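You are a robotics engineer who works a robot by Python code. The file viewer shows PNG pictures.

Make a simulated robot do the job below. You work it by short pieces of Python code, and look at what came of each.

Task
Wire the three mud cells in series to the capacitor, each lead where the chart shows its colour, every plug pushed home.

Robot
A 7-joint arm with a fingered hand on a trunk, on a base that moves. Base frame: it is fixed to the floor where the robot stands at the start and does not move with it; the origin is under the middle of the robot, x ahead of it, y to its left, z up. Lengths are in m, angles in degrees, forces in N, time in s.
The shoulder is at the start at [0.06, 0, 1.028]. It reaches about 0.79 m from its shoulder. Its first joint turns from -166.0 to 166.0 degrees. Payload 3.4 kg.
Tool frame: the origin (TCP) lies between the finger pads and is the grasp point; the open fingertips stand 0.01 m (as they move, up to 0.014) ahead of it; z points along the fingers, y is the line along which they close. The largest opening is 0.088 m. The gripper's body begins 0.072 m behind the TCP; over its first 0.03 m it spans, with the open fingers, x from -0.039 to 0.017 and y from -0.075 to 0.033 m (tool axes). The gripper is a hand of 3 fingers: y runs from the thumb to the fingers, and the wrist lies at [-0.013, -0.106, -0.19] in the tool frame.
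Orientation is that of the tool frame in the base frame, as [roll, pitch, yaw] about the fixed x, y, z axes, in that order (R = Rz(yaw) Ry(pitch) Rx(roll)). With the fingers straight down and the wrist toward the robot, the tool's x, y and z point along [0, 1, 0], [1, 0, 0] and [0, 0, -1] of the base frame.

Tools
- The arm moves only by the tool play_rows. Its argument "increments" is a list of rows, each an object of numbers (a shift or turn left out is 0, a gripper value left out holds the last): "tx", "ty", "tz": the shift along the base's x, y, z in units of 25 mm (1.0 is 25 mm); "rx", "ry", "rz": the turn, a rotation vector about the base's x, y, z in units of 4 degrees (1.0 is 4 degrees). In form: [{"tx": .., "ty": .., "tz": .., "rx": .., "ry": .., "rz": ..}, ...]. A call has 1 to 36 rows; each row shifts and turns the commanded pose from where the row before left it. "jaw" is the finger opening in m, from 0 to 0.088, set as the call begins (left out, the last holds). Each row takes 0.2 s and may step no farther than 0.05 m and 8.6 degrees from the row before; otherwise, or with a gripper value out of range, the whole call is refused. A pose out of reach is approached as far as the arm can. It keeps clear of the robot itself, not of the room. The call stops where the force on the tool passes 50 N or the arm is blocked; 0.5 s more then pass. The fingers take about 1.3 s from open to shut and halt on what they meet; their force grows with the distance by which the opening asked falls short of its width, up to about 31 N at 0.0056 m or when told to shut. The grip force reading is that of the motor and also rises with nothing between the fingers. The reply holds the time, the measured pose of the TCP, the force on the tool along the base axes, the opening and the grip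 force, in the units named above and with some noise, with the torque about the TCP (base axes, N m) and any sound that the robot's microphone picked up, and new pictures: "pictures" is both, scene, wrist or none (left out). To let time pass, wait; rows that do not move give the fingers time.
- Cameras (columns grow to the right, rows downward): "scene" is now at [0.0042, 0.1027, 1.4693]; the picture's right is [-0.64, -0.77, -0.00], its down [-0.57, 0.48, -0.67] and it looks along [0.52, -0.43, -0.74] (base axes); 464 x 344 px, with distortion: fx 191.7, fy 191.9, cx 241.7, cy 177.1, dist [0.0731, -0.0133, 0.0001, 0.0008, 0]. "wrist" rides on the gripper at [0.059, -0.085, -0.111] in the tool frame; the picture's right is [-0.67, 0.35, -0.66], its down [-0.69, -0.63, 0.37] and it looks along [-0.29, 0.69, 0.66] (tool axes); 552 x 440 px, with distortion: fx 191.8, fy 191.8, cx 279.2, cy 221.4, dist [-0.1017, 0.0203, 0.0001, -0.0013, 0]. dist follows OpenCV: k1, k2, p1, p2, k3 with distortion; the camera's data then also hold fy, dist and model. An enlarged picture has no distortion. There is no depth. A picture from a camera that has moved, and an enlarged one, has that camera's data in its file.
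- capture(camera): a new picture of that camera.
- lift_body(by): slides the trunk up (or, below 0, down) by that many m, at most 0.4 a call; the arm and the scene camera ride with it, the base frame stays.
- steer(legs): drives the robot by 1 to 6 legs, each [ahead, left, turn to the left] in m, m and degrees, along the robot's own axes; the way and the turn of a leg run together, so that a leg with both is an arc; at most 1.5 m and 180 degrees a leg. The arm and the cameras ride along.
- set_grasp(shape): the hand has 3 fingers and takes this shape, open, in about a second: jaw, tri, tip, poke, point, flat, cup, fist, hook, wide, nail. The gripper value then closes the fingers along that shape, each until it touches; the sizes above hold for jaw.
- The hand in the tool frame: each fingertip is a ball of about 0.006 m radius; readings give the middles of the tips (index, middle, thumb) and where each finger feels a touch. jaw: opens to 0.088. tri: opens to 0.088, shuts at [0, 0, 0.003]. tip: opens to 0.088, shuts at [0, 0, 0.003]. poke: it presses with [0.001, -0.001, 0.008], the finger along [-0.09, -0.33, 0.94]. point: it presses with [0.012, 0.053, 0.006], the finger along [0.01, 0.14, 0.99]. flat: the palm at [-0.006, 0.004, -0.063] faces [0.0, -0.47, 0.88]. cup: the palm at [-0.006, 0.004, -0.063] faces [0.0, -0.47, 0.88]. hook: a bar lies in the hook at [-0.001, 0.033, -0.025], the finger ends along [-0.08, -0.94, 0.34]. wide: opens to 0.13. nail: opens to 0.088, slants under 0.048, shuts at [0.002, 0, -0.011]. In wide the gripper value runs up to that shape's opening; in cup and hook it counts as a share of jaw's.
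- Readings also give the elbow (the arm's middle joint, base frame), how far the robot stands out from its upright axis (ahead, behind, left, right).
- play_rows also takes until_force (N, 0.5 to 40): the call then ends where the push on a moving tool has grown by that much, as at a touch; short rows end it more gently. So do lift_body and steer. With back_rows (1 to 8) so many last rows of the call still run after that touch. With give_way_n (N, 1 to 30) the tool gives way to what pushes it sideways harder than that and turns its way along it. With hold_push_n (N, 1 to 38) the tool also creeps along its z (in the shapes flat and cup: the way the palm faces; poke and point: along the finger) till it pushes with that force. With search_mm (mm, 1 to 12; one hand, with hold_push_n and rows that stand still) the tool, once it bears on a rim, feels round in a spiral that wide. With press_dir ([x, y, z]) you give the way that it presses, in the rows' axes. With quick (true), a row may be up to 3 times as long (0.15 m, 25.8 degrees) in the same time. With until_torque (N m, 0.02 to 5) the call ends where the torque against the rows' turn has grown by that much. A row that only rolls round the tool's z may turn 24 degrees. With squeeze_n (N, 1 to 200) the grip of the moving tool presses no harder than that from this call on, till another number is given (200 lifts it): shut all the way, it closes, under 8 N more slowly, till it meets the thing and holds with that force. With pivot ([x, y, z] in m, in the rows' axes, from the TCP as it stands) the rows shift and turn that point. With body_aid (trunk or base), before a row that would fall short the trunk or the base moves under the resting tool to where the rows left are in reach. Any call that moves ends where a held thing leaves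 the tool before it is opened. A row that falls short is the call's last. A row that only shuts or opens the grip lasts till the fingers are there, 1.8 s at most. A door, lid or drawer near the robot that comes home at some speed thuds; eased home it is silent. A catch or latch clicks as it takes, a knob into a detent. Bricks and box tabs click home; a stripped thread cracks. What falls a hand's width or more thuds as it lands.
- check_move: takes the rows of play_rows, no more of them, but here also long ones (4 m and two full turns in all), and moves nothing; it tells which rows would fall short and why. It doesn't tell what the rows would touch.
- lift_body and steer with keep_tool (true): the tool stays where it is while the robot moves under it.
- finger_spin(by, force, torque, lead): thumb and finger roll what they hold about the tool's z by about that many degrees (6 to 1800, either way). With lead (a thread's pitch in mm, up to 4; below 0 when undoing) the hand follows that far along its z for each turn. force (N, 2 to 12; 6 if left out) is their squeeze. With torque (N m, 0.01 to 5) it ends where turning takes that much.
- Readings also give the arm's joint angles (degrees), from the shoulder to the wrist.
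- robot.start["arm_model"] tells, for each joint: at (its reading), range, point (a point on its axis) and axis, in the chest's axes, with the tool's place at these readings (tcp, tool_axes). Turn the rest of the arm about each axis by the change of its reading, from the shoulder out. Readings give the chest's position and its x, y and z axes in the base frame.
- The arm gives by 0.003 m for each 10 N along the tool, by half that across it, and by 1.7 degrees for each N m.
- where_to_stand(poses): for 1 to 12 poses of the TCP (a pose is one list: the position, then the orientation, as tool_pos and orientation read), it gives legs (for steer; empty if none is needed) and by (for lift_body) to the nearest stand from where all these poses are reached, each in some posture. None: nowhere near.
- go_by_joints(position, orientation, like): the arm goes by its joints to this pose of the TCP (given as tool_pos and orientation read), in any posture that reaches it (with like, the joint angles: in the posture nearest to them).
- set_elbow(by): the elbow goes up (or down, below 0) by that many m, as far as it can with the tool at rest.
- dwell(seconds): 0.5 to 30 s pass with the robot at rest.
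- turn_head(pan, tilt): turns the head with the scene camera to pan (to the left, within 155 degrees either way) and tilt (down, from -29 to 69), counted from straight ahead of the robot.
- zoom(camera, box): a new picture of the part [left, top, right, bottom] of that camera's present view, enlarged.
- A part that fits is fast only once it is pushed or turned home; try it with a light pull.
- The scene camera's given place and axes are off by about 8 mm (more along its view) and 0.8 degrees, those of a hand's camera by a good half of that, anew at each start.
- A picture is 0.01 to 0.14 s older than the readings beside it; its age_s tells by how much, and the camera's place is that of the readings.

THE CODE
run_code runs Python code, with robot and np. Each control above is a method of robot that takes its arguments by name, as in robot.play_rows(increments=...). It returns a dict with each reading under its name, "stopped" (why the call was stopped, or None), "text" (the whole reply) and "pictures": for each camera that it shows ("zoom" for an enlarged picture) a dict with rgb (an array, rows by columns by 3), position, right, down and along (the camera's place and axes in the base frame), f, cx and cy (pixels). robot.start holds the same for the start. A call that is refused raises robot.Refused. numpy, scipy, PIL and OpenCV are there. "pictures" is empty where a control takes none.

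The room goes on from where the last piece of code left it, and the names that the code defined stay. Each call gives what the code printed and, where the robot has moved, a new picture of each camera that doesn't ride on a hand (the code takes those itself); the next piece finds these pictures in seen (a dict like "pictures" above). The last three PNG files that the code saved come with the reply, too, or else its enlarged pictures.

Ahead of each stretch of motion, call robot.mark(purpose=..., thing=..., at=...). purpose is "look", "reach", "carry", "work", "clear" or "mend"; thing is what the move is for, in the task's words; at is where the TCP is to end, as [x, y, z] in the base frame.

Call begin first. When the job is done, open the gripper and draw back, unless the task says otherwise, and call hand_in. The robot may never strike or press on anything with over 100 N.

Request:
begin()

```text
The code runs in /workdir/runs/start0.
t: 0.0
tool_pos: [0.107, -0.3464, 1.098]
orientation: [180.0, 0.0, 90.0]
wrist_force: [-0.2, 0.1, -0.3]
ft_torque: [0.01, 0.03, 0.0]
width: 0.0879
grip_force: 0.1
shape: jaw
fingertips: [[0.0047, 0.0492, 0.0021], [-0.0094, 0.0495, 0.0032], [0.0, -0.0493, 0.0012]]
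joint angles: [-9.4, -31.3, -83.9, 92.3, 4.7, 81.4, -76.6]
elbow: [-0.0664, -0.0558, 1.2512]
trunk travel left (down, up): [-0.501, 0.089]
robot x, y, heading: [0.0009, -0.0043, -0.0]
stands out: [0.245, 0.245, 0.237, 0.401]
chest position: [-0.0012, 0.0007, 1.0276]
chest axes: [[1.0, 0.0, 0.0012], [0.0, 1.0, 0.0], [-0.0012, 0.0, 1.0]]
head pan, tilt: [-40.0, 47.8]
at 0 s; pictures: scene
```

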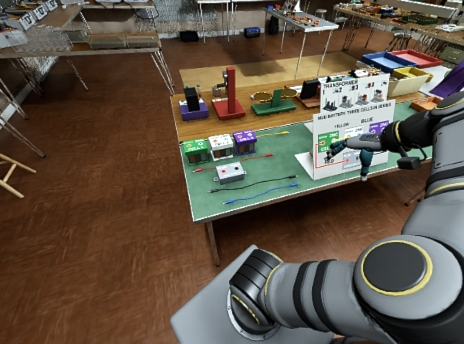

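```python
from PIL import Image
import cv2, json
print({k:v for k,v in robot.start.items() if k not in('pictures','text')})
def save(p,name,scale=1):
    im=Image.fromarray(p['rgb'])
    if scale!=1: im=im.resize((int(im.width*scale),int(im.height*scale)),Image.LANCZOS)
    im.save(name)
s=robot.start['pictures']['scene']
print({k:v for k,v in s.items() if k!='rgb'})
z1=robot.zoom(camera='scene',box=[170,110,320,225])['pictures']['zoom']
z2=robot.zoom(camera='scene',box=[290,65,410,190])['pictures']['zoom']
print({k:v for k,v in z1.items() if k!='rgb'}, z1['rgb'].shape)
save(z1,'a.png');save(z2,'b.png')
w=robot.capture(camera='wrist')['pictures']['wrist']; save(w,'c.png')
```

```text
{'stopped': None, 't': 0.0, 'tool_pos': [0.107, -0.3464, 1.098], 'orientation': [180.0, 0.0, 90.0], 'wrist_force': [-0.2, 0.1, -0.3], 'ft_torque': [0.01, 0.03, 0.0], 'width': 0.0879, 'grip_force': 0.1, 'shape': 'jaw', 'fingertips': [[0.0047, 0.0492, 0.0021], [-0.0094, 0.0495, 0.0032], [0.0, -0.0493, 0.0012]], 'joint angles': [-9.4, -31.3, -83.9, 92.3, 4.7, 81.4, -76.6], 'elbow': [-0.0664, -0.0558, 1.2512], 'trunk travel left (down, up)': [-0.501, 0.089], 'robot x, y, heading': [0.0009, -0.0043, -0.0], 'stands out': [0.245, 0.245, 0.237, 0.401], 'chest position': [-0.0012, 0.0007, 1.0276], 'chest axes': [[1.0, 0.0, 0.0012], [0.0, 1.0, 0.0], [-0.0012, 0.0, 1.0]], 'head pan, tilt': [-40.0, 47.8], 'arm_model': {'at': [-9.4, -31.35, -83.93, 92.33, 4.69, 81.38, -76.62], 'range': [[-164.0, 164.0], [-84.0, 118.0], [-147.0, 147.0], [2.0, 147.0], [-164.0, 164.0], [-115.0, 115.0], [-172.0, 172.0]], 'point': [[0.061, 0.0, -0.1532], [0.0612, 0.0, 0.0003], [0.0212, -0.0066, 0.067], [-0.0635, -0.0552, 0.2247], [-0.0537, -0.1551, 0.256], [0.0038, -0.3583, 0.2602], [0.0459, -0.3585, 0.2043]], 'axis': [[-0.0012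, 0.0, -1.0], [-0.1634, 0.9866, 0.0002], [-0.5122, -0.085, 0.8546], [0.8212, 0.243, 0.5163], [0.2722, -0.962, 0.0199], [0.7774, 0.232, 0.5846], [0.6014, -0.0021, -0.7989]], 'slides': [False, False, False, False, False, False, False], 'tcp': [0.1097, -0.3461, 0.0703], 'tool_axes': [[0.0007, 1.0, -0.002], [1.0, -0.0007, -0.0005], [-0.0005, -0.002, -1.0]]}}
{'position': array([0.0042, 0.1027, 1.4693]), 'right': array([-0.6426, -0.7662, -0.0008]), 'down': array([-0.5669,  0.4762, -0.6722]), 'along': array([ 0.5154, -0.4316, -0.7404]), 'f': 191.7, 'cx': 241.7, 'cy': 177.1, 'fy': 191.9, 'dist': array([ 0.0731, -0.0133,  0.0001,  0.0008,  0.    ]), 'model': 'radial', 'age_s': 0.052}
{'position': array([0.0042, 0.1027, 1.4693]), 'right': array([-0.6426, -0.7662, -0.0008]), 'down': array([-0.5669,  0.4762, -0.6722]), 'along': array([ 0.5154, -0.4316, -0.7404]), 'f': 584.6, 'cx': 222.3, 'cy': 202.7, 'age_s': 0.052} (348, 464, 3)
at 0 s; pictures: a.png, b.png, c.png
```

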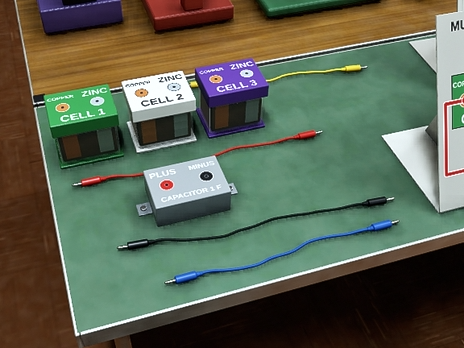

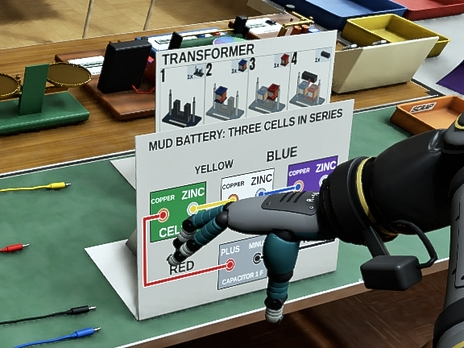

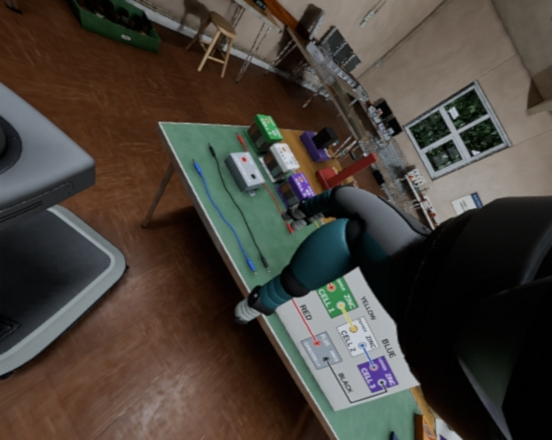

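```python
wz=robot.zoom(camera='wrist',box=[280,270,420,420])['pictures']['zoom']; save(wz,'a.png',1.6)
wz2=robot.zoom(camera='wrist',box=[180,105,330,285])['pictures']['zoom']; save(wz2,'b.png',1.6)
z3=robot.zoom(camera='scene',box=[180,125,260,185])['pictures']['zoom']; save(z3,'c.png',2)
print({k:v for k,v in wz.items() if k!='rgb'})
print({k:v for k,v in wz2.items() if k!='rgb'})
print({k:v for k,v in z3.items() if k!='rgb'})
```

```text
{'position': array([ 0.0229, -0.2876,  1.2092]), 'right': array([ 0.347 , -0.6687,  0.6577]), 'down': array([-0.6292, -0.6859, -0.3655]), 'along': array([ 0.6954, -0.287 , -0.6588]), 'f': 476.3, 'cx': 74.0, 'cy': -121.7, 'age_s': 0.048}
{'position': array([ 0.0229, -0.2876,  1.2092]), 'right': array([ 0.347 , -0.6687,  0.6577]), 'down': array([-0.6292, -0.6859, -0.3655]), 'along': array([ 0.6954, -0.287 , -0.6588]), 'f': 446.9, 'cx': 336.8, 'cy': 288.9, 'age_s': 0.048}
{'position': array([0.0042, 0.1027, 1.4693]), 'right': array([-0.6426, -0.7662, -0.0008]), 'down': array([-0.5669,  0.4762, -0.6722]), 'along': array([ 0.5154, -0.4316, -0.7404]), 'f': 1117.8, 'cx': 357.5, 'cy': 301.7, 'age_s': 0.052}
at 0 s; pictures: a.png, b.png, c.png
```

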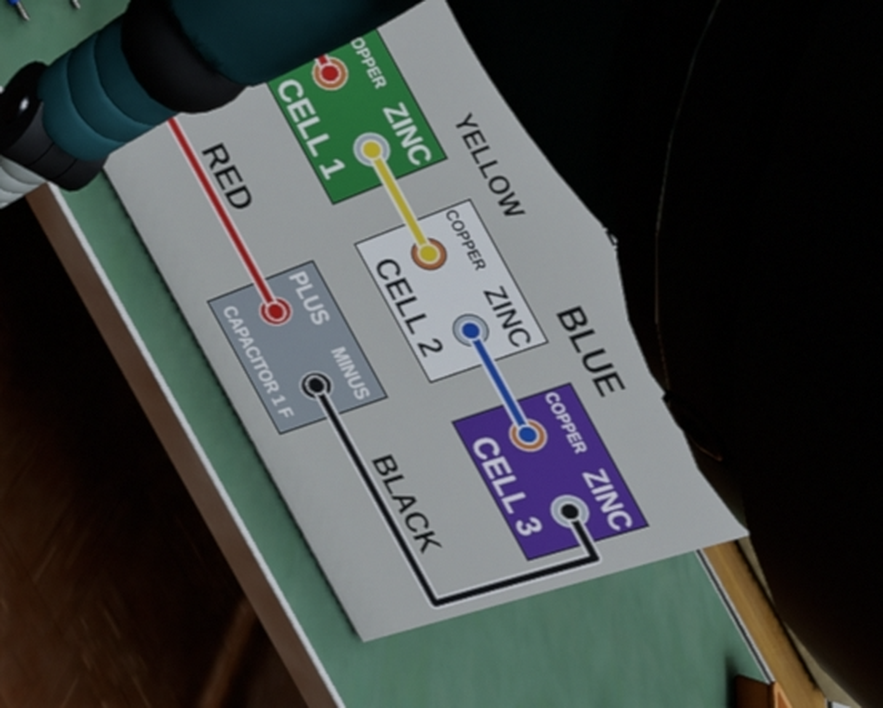

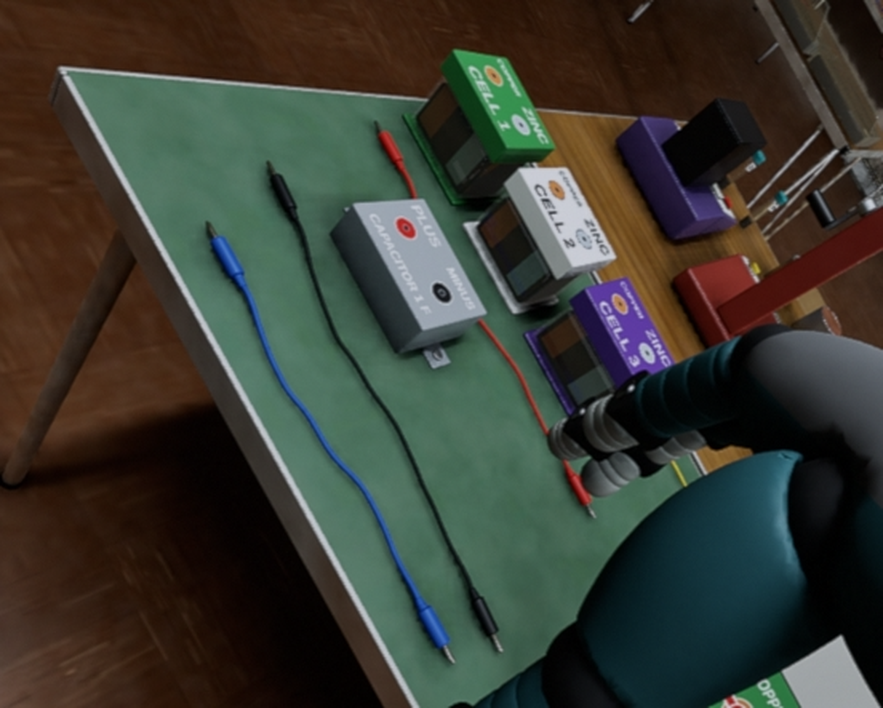

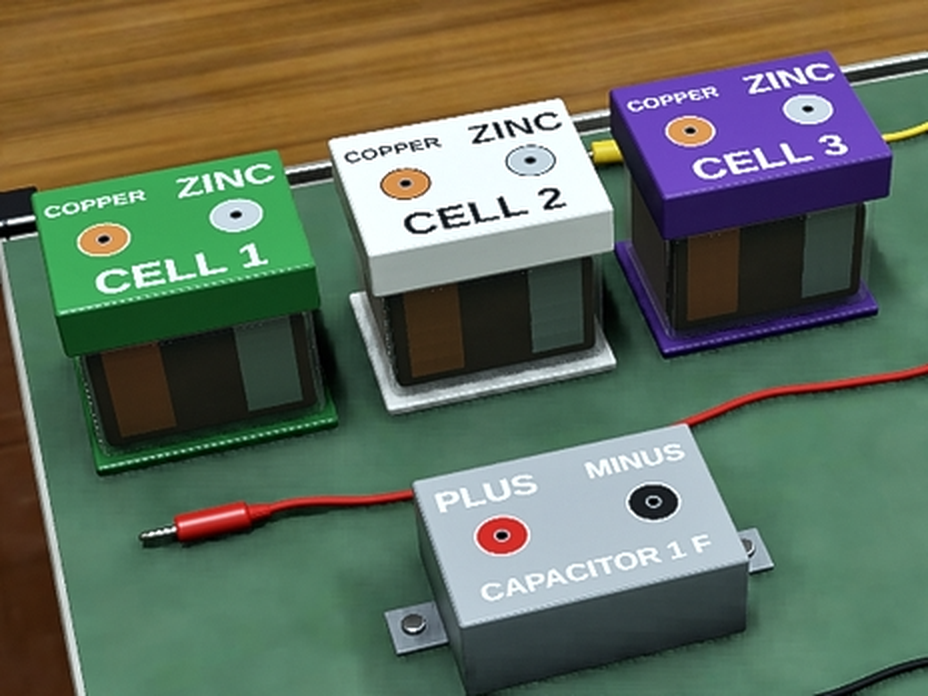

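```python
from scipy.spatial.transform import Rotation as Rot
def ray(p,u,v):
    if p.get('dist') is not None and 'model' in p:
        K=np.array([[p['f'],0,p['cx']],[0,p.get('fy',p['f']),p['cy']],[0,0,1]])
        x,y=cv2.undistortPointsIter(np.array([[[u,v]]],float),K,np.array(p['dist'],float),None,None,(3,100,1e-9))[0,0]
    else:
        x=(u-p['cx'])/p['f']; y=(v-p['cy'])/p['f']
    d=x*np.array(p['right'])+y*np.array(p['down'])+np.array(p['along'])
    return np.array(p['position'],float),d/np.linalg.norm(d)
def proj(p,X):
    d=np.array(X,float)-p['position']
    c=np.array([d@p['right'],d@p['down'],d@p['along']])
    if p.get('dist') is not None and 'model' in p:
        K=np.array([[p['f'],0,p['cx']],[0,p.get('fy',p['f']),p['cy']],[0,0,1]])
        return cv2.projectPoints(c[None],np.zeros(3),np.zeros(3),K,np.array(p['dist'],float))[0][0,0]
    return np.array([p['f']*c[0]/c[2]+p['cx'],p['f']*c[1]/c[2]+p['cy']])
def tri(rays):
    A=np.zeros((3,3));b=np.zeros(3)
    for o,d in rays:
        M=np.eye(3)-np.outer(d,d);A+=M;b+=M@o
    X=np.linalg.solve(A,b)
    return X,[round(float(np.linalg.norm(np.cross(X-o,d)))*1000,1) for o,d in rays]
def onz(r,z):
    o,d=r; return o+d*(z-o[2])/d[2]
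np.set_printoptions(precision=4,suppress=True)
def R_(p,u,v,s): return ray(p,(u+.5)/s-.5,(v+.5)/s-.5)
pairs={'c1cu':((103,239),(493,75)),'c1zn':((236,215),(520,125)),'c2cu':((405,183),(557,189)),'c2zn':((530,160),(585,239)),'c3cu':((689,131),(620,303)),'c3zn':((808,109),(648,353)),'plus':((501,536),(405,227)),'minus':((653,501),(442,292)),'redtipL':((141,540),(376,122)),'capscrew':((748,547),(436,357))}
for k,(a,b) in pairs.items():
    print(k,*tri([R_(z3,*a,2),R_(wz2,*b,1.6)]))
pairs={'blueL':((165,283),(208,222)),'blueR':((399,221),(452,662)),'blkL':((118,248),(268,161)),'blkR':((394,198),(500,652)),'redR':((322,131),(594,517)),'corner':((77,337),(60,69))}
for k,(a,b) in pairs.items():
    print(k,*tri([R_(z1,*a,1),R_(wz2,*b,1.6)]))
z4=robot.zoom(camera='scene',box=[225,115,305,175])['pictures']['zoom']; save(z4,'a.png',2)
z5=robot.zoom(camera='scene',box=[190,160,310,215])['pictures']['zoom']; save(z5,'b.png',2)
sc=robot.capture(camera='scene')['pictures']['scene']; save(sc,'c.png',2.5)
```

```text
c1cu [ 0.785  -0.194   0.8359] [4.9, 4.9]
c1zn [ 0.7623 -0.2489  0.8352] [5.0, 5.0]
c2cu [ 0.7321 -0.3206  0.8364] [4.4, 4.4]
c2zn [ 0.711  -0.3763  0.8352] [4.1, 4.1]
c3cu [ 0.6805 -0.4468  0.8354] [4.2, 4.2]
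c3zn [ 0.6592 -0.5028  0.8343] [3.8, 3.8]
plus [ 0.5636 -0.2478  0.7864] [3.8, 3.8]
minus [ 0.5386 -0.3101  0.7865] [3.6, 3.6]
redtipL [ 0.7047 -0.1462  0.7402] [3.3, 3.3]
capscrew [ 0.5209 -0.3495  0.7435] [5.1, 5.1]
blueL [ 0.4359 -0.1486  0.7472] [2.2, 2.2]
blueR [ 0.2871 -0.5061  0.7506] [3.5, 3.5]
blkL [ 0.5356 -0.131   0.7464] [2.9, 2.9]
blkR [ 0.3265 -0.5441  0.7448] [4.3, 4.3]
redR [ 0.527  -0.5806  0.7389] [4.7, 4.7]
corner [ 0.449  -0.0047  0.7374] [0.9, 0.9]
at 0 s; pictures: a.png, b.png, c.png
```

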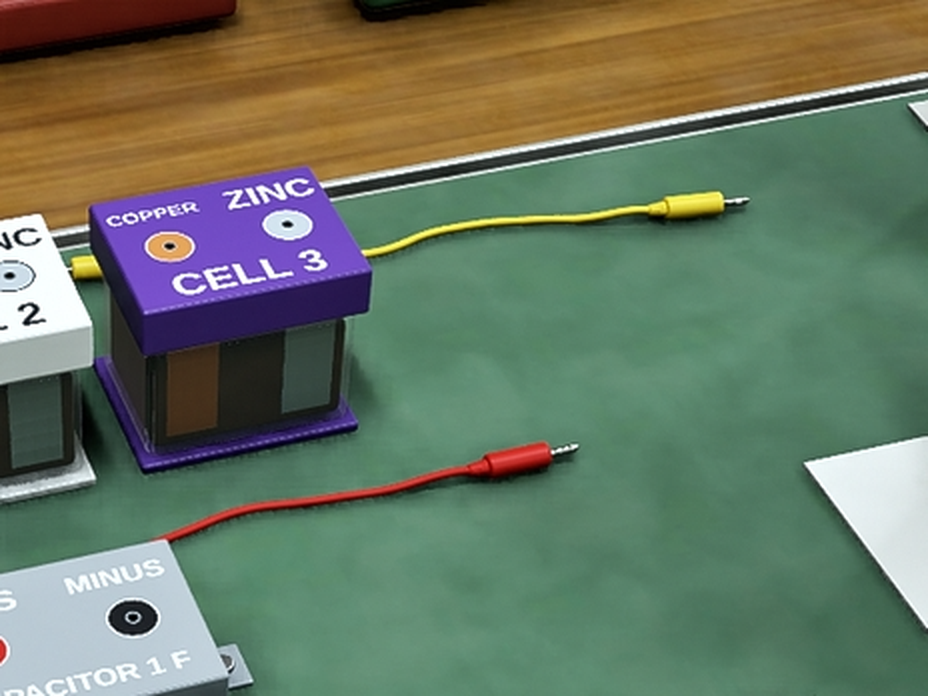

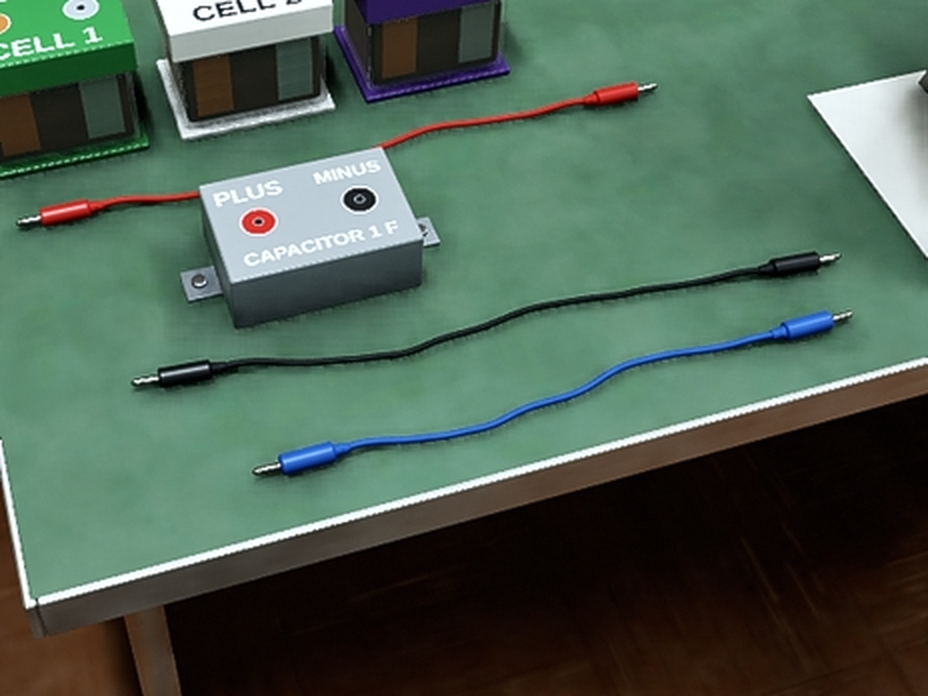

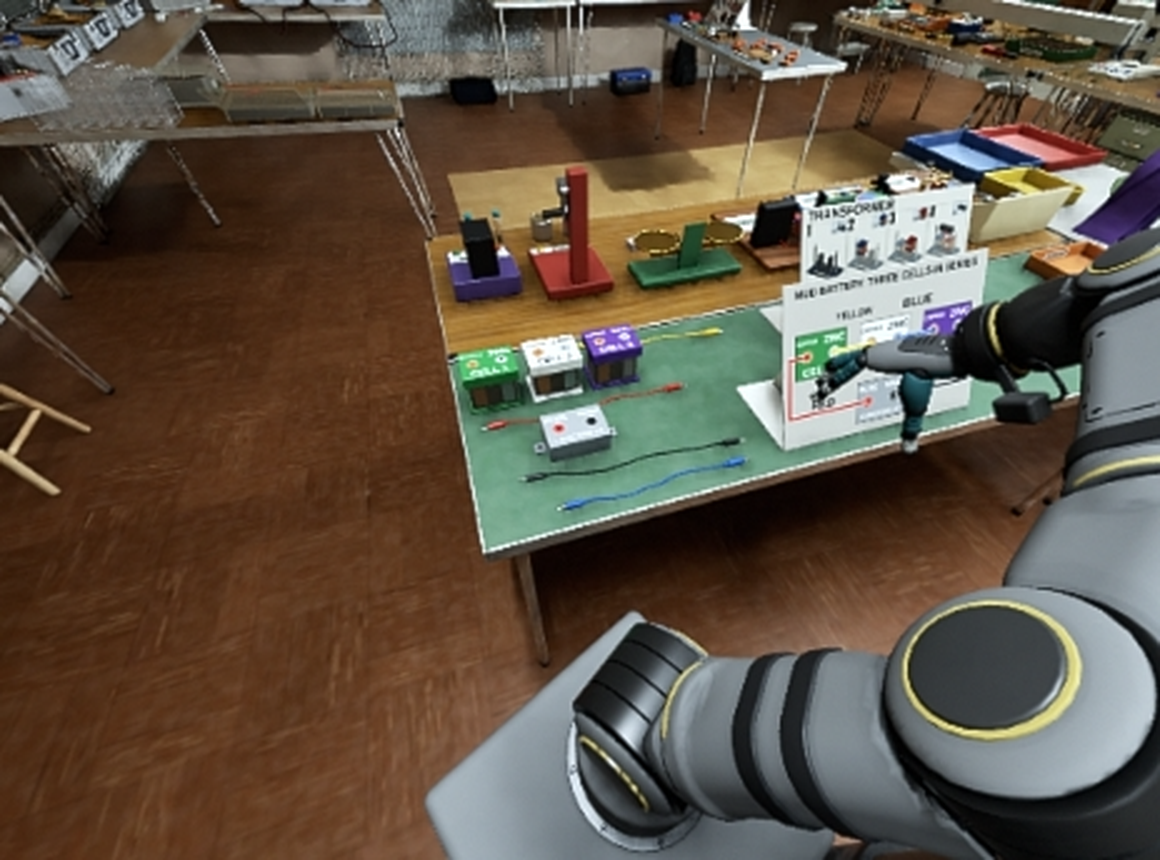

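```python
th=np.radians(-22.2); O=np.array([0.449,-0.005,0]); RT=Rot.from_euler('z',th).as_matrix()
def toT(p): return RT.T@(np.array(p)-O)
def frT(p): return RT@np.array(p)+O
ZT=0.738
for k,(p,u,v,s,z) in {'yR tip':(z4,749,200,2,ZT+.007),'yR body f':(z4,722,203,2,ZT+.007),'yR body b':(z4,666,207,2,ZT+.007),'yL vis':(z4,75,267,2,ZT+.007),'yL vis2':(z4,100,265,2,ZT+.007),
 'rR tip':(z4,578,447,2,ZT+.007),'rR bf':(z4,549,454,2,ZT+.007),'rR bb':(z4,489,464,2,ZT+.007),'rR sr':(z4,470,468,2,ZT+.007),'chart foot':(z4,805,463,2,ZT),'chart foot2':(z4,928,630,2,ZT),'foot other':(z4,908,103,2,ZT),'tab back':(z4,600,130,2,ZT),
 'c3 lid FL':(z4,143,316,2,.835),'c3 lid FR':(z4,371,268,2,.835),'c3 lid BL':(z4,90,207,2,.835),'c3 lid BR':(z4,307,168,2,.835),'c3 base FL':(z4,143,470,2,ZT),'c3 base FR':(z4,357,428,2,ZT),
 'cap FL':(z3,460,627,2,.786),'cap FR':(z3,748,560,2,.786),'cap BL':(z3,414,481,2,.786),'cap BR':(z3,688,424,2,.786),'c1 lid FL':(z3,55,314,2,.835),
 'chart BL':(sc,783,449,2.5,ZT),'chart BR':(sc,970,407,2.5,ZT),'leg':(sc,544,663,2.5,0),'edge':(sc,1000,412,2.5,ZT),'corner':(sc,484,554,2.5,ZT),'red stand':(sc,590,295,2.5,ZT),'green':(sc,690,280,2.5,ZT),'purple':(sc,490,300,2.5,ZT),
 'shelf c1':(sc,636,612,2.5,0.87),'shelf c2':(sc,427,803,2.5,0.87)}.items():
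    P=onz(R_(p,u,v,s),z); print(k,toT(P),P)
a=robot.zoom(camera='scene',box=[320,120,440,200])['pictures']['zoom']; save(a,'a.png',2)
b=robot.zoom(camera='wrist',box=[0,60,230,400])['pictures']['zoom']; save(b,'b.png',1.6)
c=robot.zoom(camera='wrist',box=[210,170,400,340])['pictures']['zoom']; save(c,'c.png',1.6)
```

```text
yR tip [ 0.4502 -0.6796  0.745 ] [ 0.6091 -0.8043  0.745 ]
yR body f [ 0.4522 -0.6641  0.745 ] [ 0.6168 -0.7907  0.745 ]
yR body b [ 0.4583 -0.633   0.745 ] [ 0.6342 -0.7642  0.745 ]
yL vis [ 0.5055 -0.3076  0.745 ] [ 0.8008 -0.4808  0.745 ]
yL vis2 [ 0.5031 -0.3209  0.745 ] [ 0.7936 -0.4922  0.745 ]
rR tip [ 0.2887 -0.5033  0.745 ] [ 0.5262 -0.58    0.745 ]
rR bf [ 0.2883 -0.4876  0.745 ] [ 0.5317 -0.5654  0.745 ]
rR bb [ 0.2905 -0.4567  0.745 ] [ 0.5454 -0.5376  0.745 ]
rR sr [ 0.2906 -0.4468  0.745 ] [ 0.5492 -0.5284  0.745 ]
chart foot [ 0.2506 -0.6089  0.738 ] [ 0.451  -0.6635  0.738 ]
chart foot2 [ 0.1301 -0.6072  0.738 ] [ 0.34   -0.6163  0.738 ]
foot other [ 0.5183 -0.8199  0.738 ] [ 0.6191 -0.9599  0.738 ]
tab back [ 0.5481 -0.6355  0.738 ] [ 0.7163 -0.8005  0.738 ]
c3 lid FL [ 0.3411 -0.2975  0.835 ] [ 0.6525 -0.4093  0.835 ]
c3 lid FR [ 0.3432 -0.4098  0.835 ] [ 0.6119 -0.5141  0.835 ]
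c3 lid BL [ 0.4305 -0.2978  0.835 ] [ 0.735  -0.4434  0.835 ]
c3 lid BR [ 0.4292 -0.4087  0.835 ] [ 0.6919 -0.5456  0.835 ]
c3 base FL [ 0.3456 -0.297   0.738 ] [ 0.6567 -0.4105  0.738 ]
c3 base FR [ 0.343  -0.4082  0.738 ] [ 0.6124 -0.5125  0.738 ]
cap FL [ 0.1582 -0.154   0.786 ] [ 0.5373 -0.2074  0.786 ]
cap FR [ 0.1579 -0.278   0.786 ] [ 0.4902 -0.3221  0.786 ]
cap BL [ 0.2472 -0.1547  0.786 ] [ 0.6194 -0.2416  0.786 ]
cap BR [ 0.2452 -0.2788  0.786 ] [ 0.5706 -0.3558  0.786 ]
c1 lid FL [ 0.3459 -0.0226  0.835 ] [ 0.7607 -0.1566  0.835 ]
chart BL [ 0.0557 -0.6081  0.738 ] [ 0.2708 -0.589   0.738 ]
chart BR [ 0.0421 -1.0416  0.738 ] [ 0.0944 -0.9853  0.738 ]
leg [ 0.0559 -0.0446  0.    ] [ 0.4839 -0.0675  0.    ]
edge [ 0.0115 -1.0857  0.738 ] [ 0.0494 -1.0145  0.738 ]
corner [0.0022 0.0017 0.738 ] [ 0.4517 -0.0043  0.738 ]
red stand [ 0.7348 -0.4039  0.738 ] [ 0.9767 -0.6566  0.738 ]
green [ 0.7208 -0.7065  0.738 ] [ 0.8495 -0.9314  0.738 ]
purple [ 0.7931 -0.13    0.738 ] [ 1.1342 -0.4251  0.738 ]
shelf c1 [-0.2216 -0.1833  0.87  ] [ 0.1745 -0.091   0.87  ]
shelf c2 [-0.3339  0.0778  0.87  ] [0.1692 0.1932 0.87  ]
at 0 s; pictures: a.png, b.png, c.png
```

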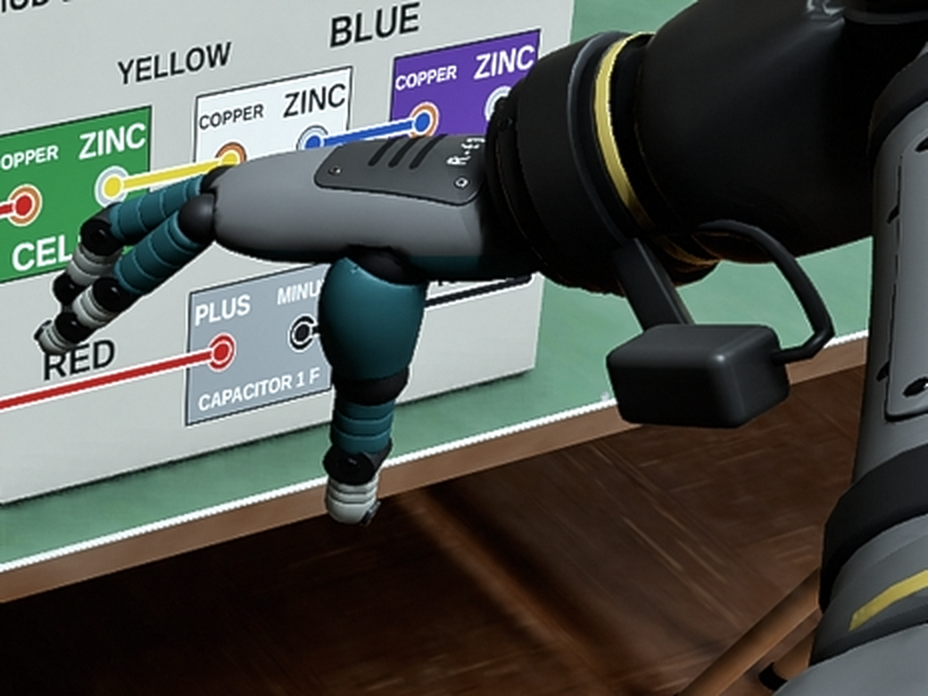

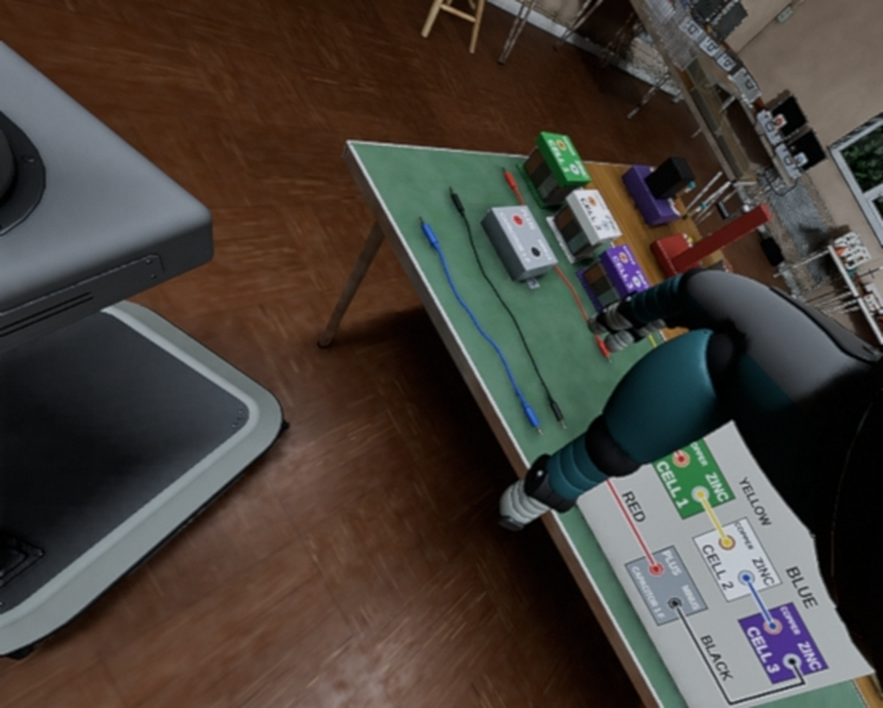

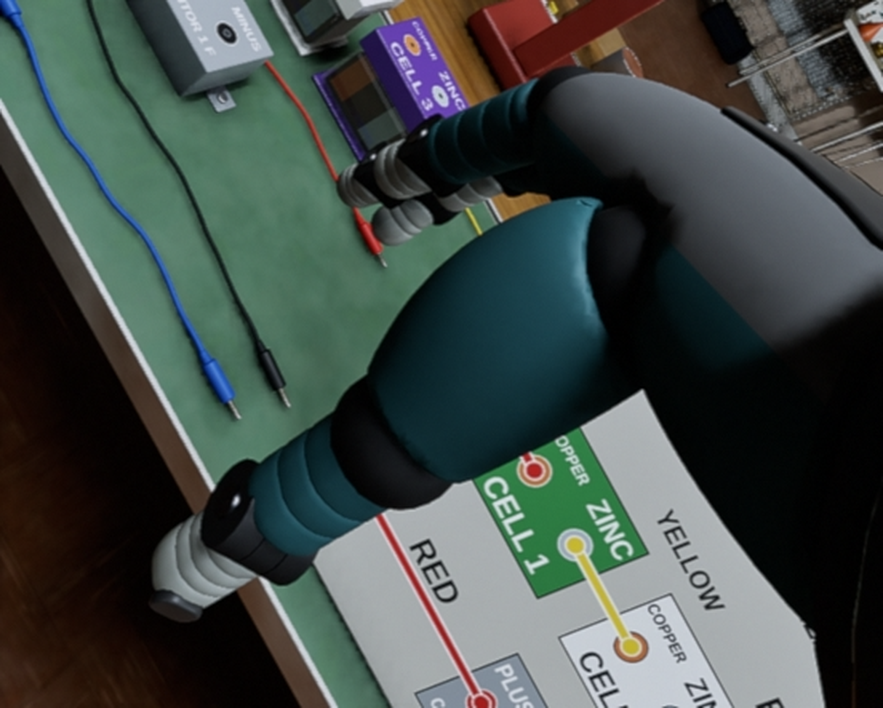

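```python
P,e=tri([R_(sc,636,612,2.5),R_(b,210,208,1.6)]);print('shelf top corner',P,e)
o,d=R_(b,213,260,1.6); t=((P-o)[:2]@d[:2])/(d[:2]@d[:2]); print('shelf bottom',o+t*d)
print('base corner',onz(R_(b,283,420,1.6),0.1),onz(R_(b,283,420,1.6),0.15))
print('leg foot',tri([R_(sc,544,663,2.5),R_(b,324,345,1.6)]))
AM=robot.start['arm_model']
PT=np.array(AM['point']);AX=np.array(AM['axis']);AX/=np.linalg.norm(AX,axis=1)[:,None];Q0=np.array(AM['at']);RG=np.array(AM['range'])
T0=np.array(AM['tcp']);R0=np.array(AM['tool_axes']).T
U,_,Vt=np.linalg.svd(R0);R0=U@Vt
def fk(q,full=False):
    R=np.eye(3);t=np.zeros(3);pts=[];axs=[]
    for i in range(7):
        p=R@PT[i]+t;a=R@AX[i];pts.append(p);axs.append(a)
        Ri=Rot.from_rotvec(a*np.radians(q[i]-Q0[i])).as_matrix()
        R=Ri@R;t=Ri@(t-p)+p
    P=R@T0+t;Rr=R@R0
    return (P,Rr,np.array(pts),np.array(axs)) if full else (P,Rr)
P,Rr,pts,axs=fk(np.zeros(7),True);print(P,Rr,pts,axs,sep='\n')
```

```text
shelf top corner [ 0.1799 -0.0953  0.8584] [2.0, 2.0]
shelf bottom [ 0.1809 -0.0962  0.7772]
base corner [ 0.2338 -0.1863  0.1   ] [ 0.2243 -0.1908  0.15  ]
leg foot (array([ 0.5064, -0.0767, -0.09  ]), [6.6, 6.6])
[0.0917 0.0128 0.7866]
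[[-0.     -0.7979  0.6028]
 [ 1.      0.0001  0.0001]
 [-0.0001  0.6028  0.7979]]
[[ 0.061   0.     -0.1532]
 [ 0.0612 -0.      0.0003]
 [ 0.0613  0.      0.0784]
 [ 0.0958  0.0001  0.2606]
 [ 0.0616  0.      0.36  ]
 [ 0.0619  0.0001  0.5713]
 [ 0.0619  0.0001  0.6412]]
[[-0.0012  0.     -1.    ]
 [-0.0001  1.      0.    ]
 [ 0.0012 -0.      1.    ]
 [ 0.      1.     -0.    ]
 [ 0.0012  0.0001  1.    ]
 [-0.      1.     -0.    ]
 [ 0.0013  0.      1.    ]]
at 0 s; pictures: none, as the robot has not moved
```

```python
# chart top-left corner from the scene ray and the plane Y=-0.608
def onY(r,Y):
    o,d=r;oT=toT(o);dT=RT.T@d;return oT+dT*(Y-oT[1])/dT[1]
print('chart top',onY(R_(z2,135,135,1),-0.608),'second chart',onY(R_(z2,156,40,1),-0.82))
def ik(P,R,q,iters=60,qpref=None,kn=0.0):
    q=np.array(q,float)
    for it in range(iters):
        p,Rr,pts,axs=fk(q,True)
        e=np.r_[P-p,0.25*Rot.from_matrix(R@Rr.T).as_rotvec()]
        J=np.vstack([np.cross(axs,p-pts).T,0.25*axs.T])
        Ji=J.T@np.linalg.inv(J@J.T+1e-5*np.eye(6))
        dq=Ji@e
        mid=RG.mean(1);hw=(RG[:,1]-RG[:,0])/2;u=(q-mid)/hw
        if it<iters-10: dq+=(np.eye(7)-Ji@J)@(-kn*u**5)
        n=np.abs(dq).max()
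        if n>0.2:dq*=0.2/n
        q=np.clip(q+np.degrees(dq),RG[:,0],RG[:,1])
        if kn==0 and np.linalg.norm(e)<1e-5:break
    return q,np.linalg.norm(e)
def Rz(a):return Rot.from_euler('z',a,degrees=True).as_matrix()
def graspR(adeg,phi,up=True):
    # table frame; plug tip points along heading adeg; up: tip toward tool -x
    a=np.array([np.cos(np.radians(adeg)),np.sin(np.radians(adeg)),0]);dn=np.array([0,0,-1.]);f=np.radians(phi)
    z=np.cos(f)*dn+np.sin(f)*a; x=(-1 if up else 1)*(np.cos(f)*a-np.sin(f)*dn)
    return np.c_[x,np.cross(z,x),z]
def insR(yaw,phi,up=True):
    h=np.array([np.cos(np.radians(yaw)),np.sin(np.radians(yaw)),0]);dn=np.array([0,0,-1.]);f=np.radians(phi)
    z=np.cos(f)*h+np.sin(f)*dn; x=(-1 if up else 1)*(np.cos(f)*dn-np.sin(f)*h)
    return np.c_[x,np.cross(z,x),z]
from scipy.spatial.transform import Slerp
def simpath(stand,poses,q,kn=0.05,verbose=True):
    C=np.array([stand[0],stand[1],stand[3]]);Rc=Rz(stand[2])
    p0,r0=fk(q);p0=Rc@p0+C;r0=Rc@r0
    for name,p1,r1 in poses:
        p1=np.array(p1,float);sl=Slerp([0,1],Rot.from_matrix([r0,r1]));worst=0;mm=999
        for s in np.linspace(0,1,11)[1:]:
            q,e=ik(Rc.T@(p0+(p1-p0)*s-C),Rc.T@sl(s).as_matrix(),q,iters=16,kn=kn);worst=max(worst,e);mm=min(mm,np.minimum(q-RG[:,0],RG[:,1]-q).min())
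        _,_,pts,_=fk(q,True)
        if verbose:print(f'{name:9s} err {worst*1000:5.1f} margin {mm:4.0f} q',np.round(q).astype(int),'elbow',np.round(Rc@pts[3]+C,2),'wrist',np.round(Rc@pts[5]+C,2))
        p0,r0=p1,r1
    return q
q=simpath((-0.21,-0.40,0,1.028),[('via',(0.15,-0.55,1.12),graspR(-95,5)),('pre',(0.42,-0.62,0.90),graspR(-101,15)),('yR',(0.456,-0.642,.748),graspR(-101,15)),('up',(0.46,-0.55,1.0),insR(80,50)),('up2',(0.40,-0.48,1.18),insR(60,15)),('land',(0.2,-0.43,1.12),insR(45,15)),('c2cu',(0.382,-0.185,.87),insR(20,15)),('back',(0.3,-0.22,.92),insR(20,30)),('tail',(0.23,-0.37,.748),graspR(-130,15)),('lift',(0.28,-0.25,.92),insR(30,25)),('c1zn',(0.382,-0.108,.87),insR(15,15))],Q0)
```

```text
chart top [ 0.2    -0.608   1.0168] second chart [ 0.4766 -0.82    1.0324]
via       err   0.0 margin   30 q [ 15 -25 -14 115   6  54 -29] elbow [-0.23 -0.39  1.28] wrist [ 0.04 -0.54  1.31]
pre       err   0.0 margin   32 q [ 10  45 -15  72   5  25 -14] elbow [ 0.05 -0.44  1.19] wrist [ 0.32 -0.56  1.09]
yR        err   0.0 margin   44 q [ 14  74 -13  49   7  19 -13] elbow [ 0.1  -0.47  1.07] wrist [ 0.36 -0.59  0.93]
up        err   0.0 margin   39 q [ 37  57  21  41  31  57 -17] elbow [ 0.05 -0.53  1.14] wrist [ 0.33 -0.66  1.14]
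up2       err   0.0 margin   47 q [ 63  20  44  91  76  38 -18] elbow [-0.08 -0.49  1.26] wrist [ 0.21 -0.59  1.22]
land      err  43.9 margin    0 q [ 68 -44  28 147 108  59 -26] elbow [-0.19 -0.25  1.24] wrist [ 0.   -0.48  1.18]
c2cu      err  96.6 margin    0 q [ 89 -84 111  99 137 -13  39] elbow [-0.12 -0.14  1.04] wrist [ 0.17 -0.14  0.93]
back      err   1.9 margin    0 q [ 81 -49 116 123 109 -22  32] elbow [-0.15 -0.19  1.19] wrist [ 0.1  -0.18  1.  ]
tail      err   0.0 margin    0 q [128 -46 147 117 139 -25 -79] elbow [-0.01 -0.25  1.19] wrist [ 0.17 -0.27  0.93]
lift      err   0.0 margin    3 q [ 68 -81 100 138 158  16   3] elbow [-0.21 -0.15  1.06] wrist [ 0.07 -0.25  0.99]
c1zn      err   0.0 margin    1 q [101 -76 131  78 129 -41  31] elbow [-0.07 -0.15  1.07] wrist [ 0.17 -0.05  0.91]
at 0 s; pictures: none, as the robot has not moved
```

```python
keep={'z1':z1,'z3':z3,'z4':z4,'z5':z5,'wz2':wz2,'sc':sc}
tgt=frT([-0.21,-0.40,0]);d=tgt[:2]-np.array([0.0009,-0.0043]);h=np.radians(-22.2)
leg=Rz(11.1)[:2,:2]@d/(np.sin(h/2)/(h/2));print(tgt,leg)
robot.mark(purpose='reach',thing='yellow lead, right plug',at=frT([0.456,-0.642,0.748]).tolist())
r=robot.steer(legs=[[float(leg[0]),float(leg[1]),-22.2]])
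print(r['text']);print(toT([*r['robot x, y, heading'][:2],0]))
```

```text
[ 0.1034 -0.296   0.    ] [ 0.1578 -0.2682]
t: 2.9
tool_pos: [0.0674, -0.6578, 1.0982]
orientation: [179.8, 0.1, 67.6]
wrist_force: [-0.4, 0.6, -0.4]
ft_torque: [-0.02, -0.01, 0.0]
width: 0.088
grip_force: 0.0
shape: jaw
fingertips: [[0.0047, 0.0492, 0.0021], [-0.0094, 0.0495, 0.0032], [0.0, -0.0493, 0.0012]]
joint angles: [-8.9, -28.9, -85.5, 92.4, 7.4, 81.6, -78.8]
elbow: [0.026, -0.3241, 1.2548]
trunk travel left (down, up): [-0.501, 0.089]
robot x, y, heading: [0.1018, -0.2989, -22.6]
stands out: [0.248, 0.279, 0.276, 0.399]
chest position: [0.0983, -0.2945, 1.0274]
chest axes: [[0.9246, -0.381, 0.0014], [0.381, 0.9246, -0.0004], [-0.0011, 0.0009, 1.0]]
head pan, tilt: [-40.0, 47.8]
[-0.2104 -0.4033  0.    ]
at 3 s; pictures: scene
```

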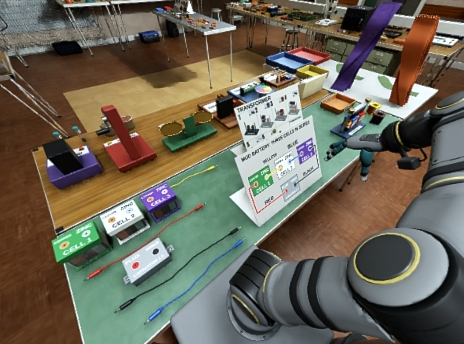

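```python
def zoomat(cam,X,half=40,ref=None):
    if ref is None: ref=robot.capture(camera=cam)['pictures'][cam]
    u,v=proj(ref,X);H,W=ref['rgb'].shape[:2];hh=half*H/W
    u=np.clip(u,half,W-half);v=np.clip(v,hh,H-hh)
    return robot.zoom(camera=cam,box=[float(u-half),float(v-hh),float(u+half),float(v+hh)])['pictures']['zoom']
A0={}
A0['cells']=zoomat('scene',frT([0.382,-0.215,0.835]),72)
A0['cap']=zoomat('scene',frT([0.198,-0.215,0.786]),40)
A0['w']=robot.zoom(camera='wrist',box=[130,60,330,220])['pictures']['zoom']
robot.mark(purpose='look',thing='cells and leads',at=r['tool_pos'])
r=robot.turn_head(pan=-5,tilt=52)
A1={}
A1['cells']=zoomat('scene',frT([0.382,-0.215,0.835]),55)
A1['cap']=zoomat('scene',frT([0.198,-0.215,0.786]),40)
A1['yR']=zoomat('scene',frT([0.456,-0.6,0.745]),39)
save(A1['cells'],'a.png',2);save(A1['yR'],'b.png',2);save(A0['w'],'c.png',1.6)
print({k:v for k,v in A1['cells'].items() if k!='rgb'})
```

```text
{'position': array([ 0.1745, -0.165 ,  1.4631]), 'right': array([-0.4599, -0.888 , -0.0001]), 'down': array([-0.7   ,  0.3626, -0.6153]), 'along': array([ 0.5464, -0.2829, -0.7883]), 'f': 815.3, 'cx': 316.0, 'cy': 234.0, 'age_s': 0.033}
at 4 s; pictures: scene, a.png, b.png, c.png
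```

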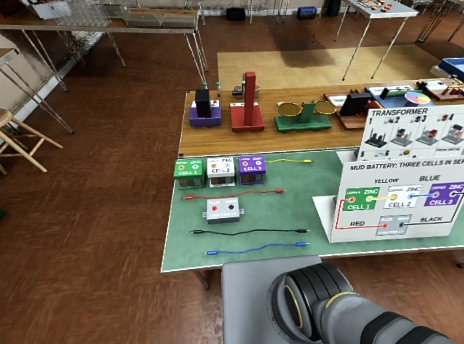

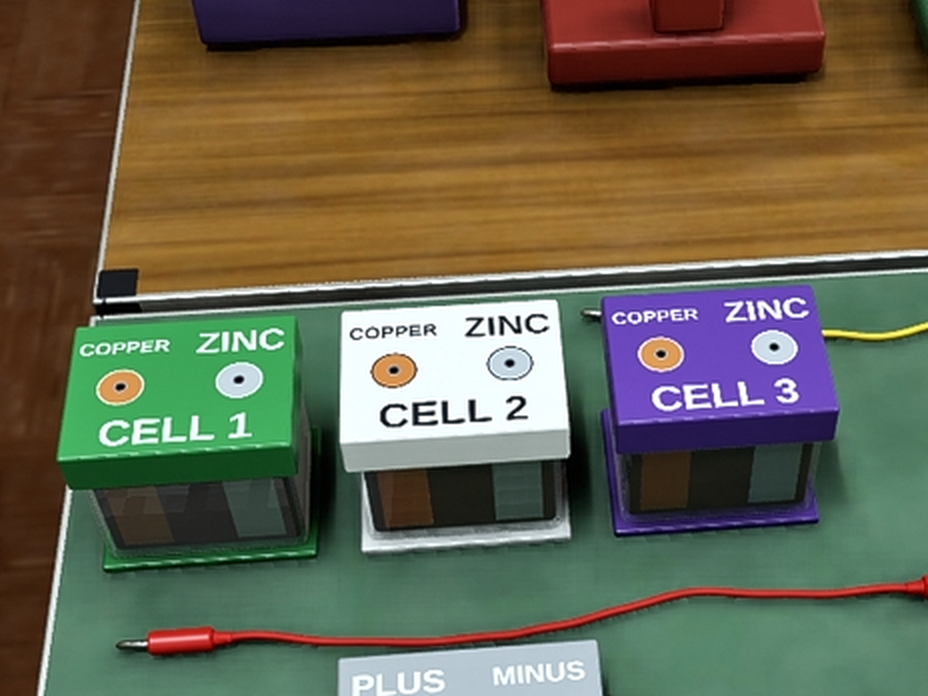

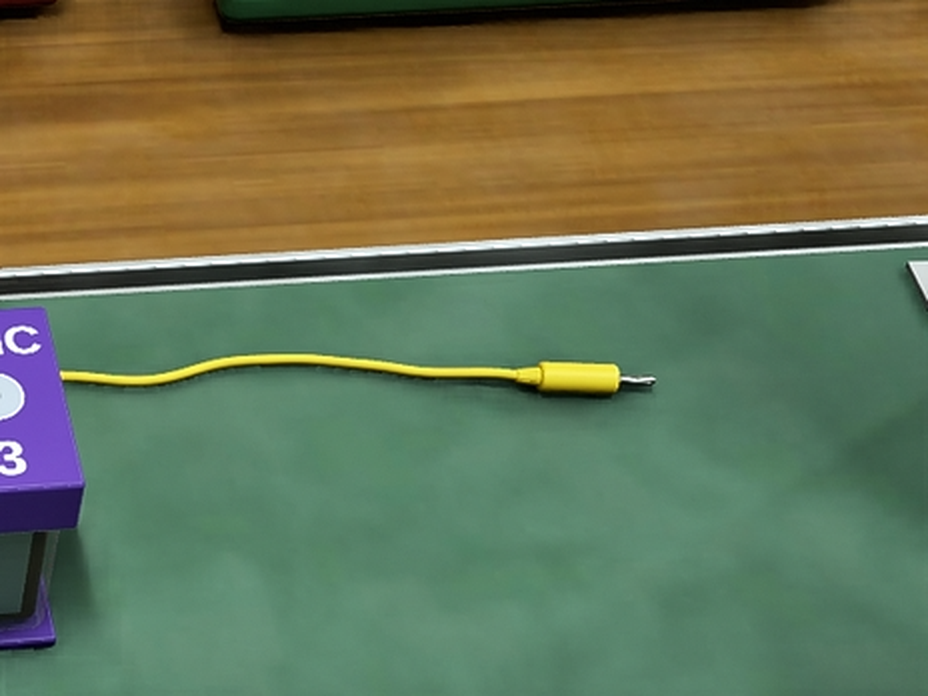

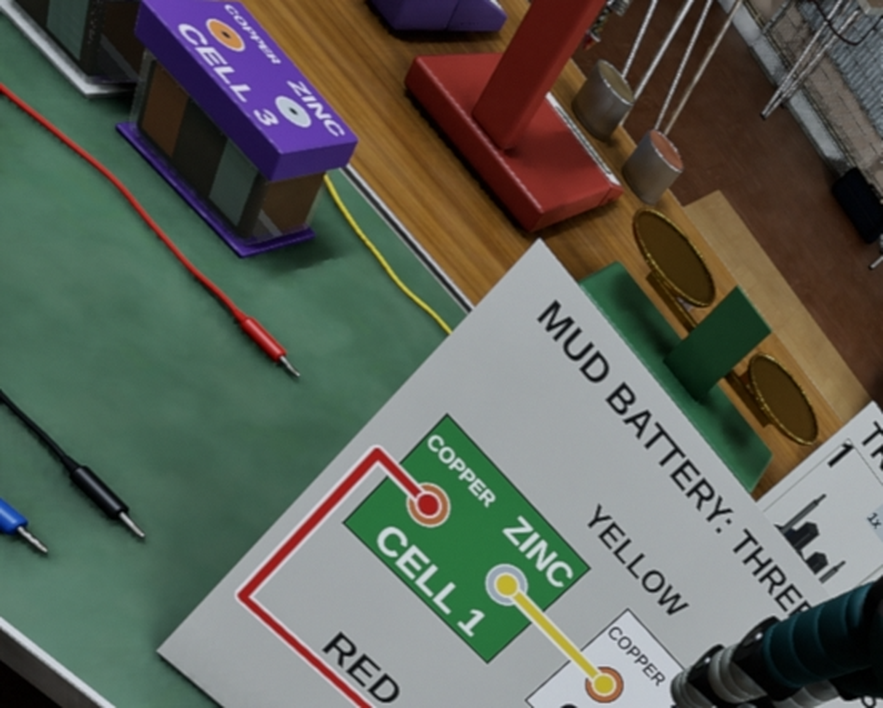

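```python
from scipy.optimize import least_squares, minimize
from scipy.ndimage import map_coordinates, gaussian_filter
CAL={'scene':np.zeros(6),'wrist':np.zeros(6)}
def cor(p,cam,c=None):
    c=CAL[cam] if c is None else c
    M=np.c_[p['right'],p['down'],p['along']];U,_,Vt=np.linalg.svd(M);M=U@Vt
    q=dict(p);q['position']=np.array(p['position'])+M@c[:3];M2=M@Rot.from_rotvec(c[3:]).as_matrix()
    q['right'],q['down'],q['along']=M2.T;return q
def projN(p,X):
    d=np.asarray(X,float)-p['position'];z=d@p['along']
    return np.stack([p['f']*(d@p['right'])/z+p['cx'],p['f']*(d@p['down'])/z+p['cy']],-1)
def topview(p,cam,Xc,half=0.03,res=0.00025,z=None):
    q=cor(p,cam);n=int(half/res);g=np.arange(-n,n+1)*res
    P=np.array(Xc)[None,None]+(-g)[:,None,None]*RT[:,0]+(-g)[None,:,None]*RT[:,1]
    uv=projN(q,P).astype(np.float32)
    return cv2.remap(p['rgb'],uv[...,0],uv[...,1],cv2.INTER_CUBIC),P
def findring(p,cam,Xc,search=0.014,Rr=0.0118):
    res=0.00025;im,P=topview(p,cam,Xc,half=search+0.016,res=res)
    f=gaussian_filter(im.astype(float),(1.5,1.5,0));gy,gx=np.gradient(f,axis=(0,1))
    n=im.shape[0]//2;ang=np.linspace(0,2*np.pi,72,endpoint=False);rr=np.arange(0.001,0.0131,0.0004)/res
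    def score(c):
        ys=c[0]+rr[:,None]*np.sin(ang);xs=c[1]+rr[:,None]*np.cos(ang);s=0
        for k in range(3):
            v=map_coordinates(f[...,k],[ys,xs],order=1);s+=(np.diff(v.mean(1))**2).sum()
        return -s
    m=int(search/res);best=min(((score((n+i,n+j)),n+i,n+j) for i in range(-m,m+1,4) for j in range(-m,m+1,4)))
    o=minimize(score,[best[1],best[2]],method='Nelder-Mead',options={'xatol':0.05,'initial_simplex':np.array([[0,0],[2,0],[0,2]])+np.array(best[1:])})
    X=np.array(Xc)-(o.x[0]-n)*res*RT[:,0]-(o.x[1]-n)*res*RT[:,1]
    im=im.copy();cv2.drawMarker(im,(int(round(o.x[1])),int(round(o.x[0]))),(255,0,255),cv2.MARKER_CROSS,14,1);cv2.circle(im,(int(round(o.x[1])),int(round(o.x[0]))),56,(255,0,255),1)
    return projN(cor(p,cam),X),-o.fun,im
LM={k:frT(v) for k,v in {'c1cu':(0.384,-0.048,.835),'c1zn':(0.384,-0.108,.835),'c2cu':(0.384,-0.185,.835),'c2zn':(0.384,-0.245,.835),'c3cu':(0.384,-0.322,.835),'c3zn':(0.384,-0.382,.835),'plus':(0.198,-0.182,.786),'minus':(0.198,-0.249,.786)}.items()}
OBS=[]
def addobs(p,cam,names=None,search=0.014,minscore=0):
    ims=[]
    for k in (names or LM):
        u,v=projN(cor(p,cam),LM[k]);H,W=p['rgb'].shape[:2]
        if not(15<u<W-15 and 15<v<H-15):continue
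        uv,s,im=findring(p,cam,LM[k],search)
        OBS.append(({a:b for a,b in p.items() if a!='rgb'},cam,k,uv));im=cv2.resize(im,(150,150));cv2.putText(im,f'{len(OBS)-1} {k} {s:.0f}',(2,12),0,0.4,(255,255,0),1);ims.append(im)
    return ims
def sheet(ims,name,n=8):
    ims=ims+[np.zeros_like(ims[0])]*(-len(ims)%n)
    Image.fromarray(np.vstack([np.hstack(ims[i:i+n]) for i in range(0,len(ims),n)])).save(name)
ims=[]
for p,cam in [(z3,'scene'),(wz2,'wrist'),(A0['cells'],'scene'),(A0['cap'],'scene'),(A0['w'],'wrist'),(A1['cells'],'scene'),(A1['cap'],'scene')]:
    ims+=addobs(p,cam)
sheet(ims,'a.png')
```

```text
at 4 s; pictures: a.png
```

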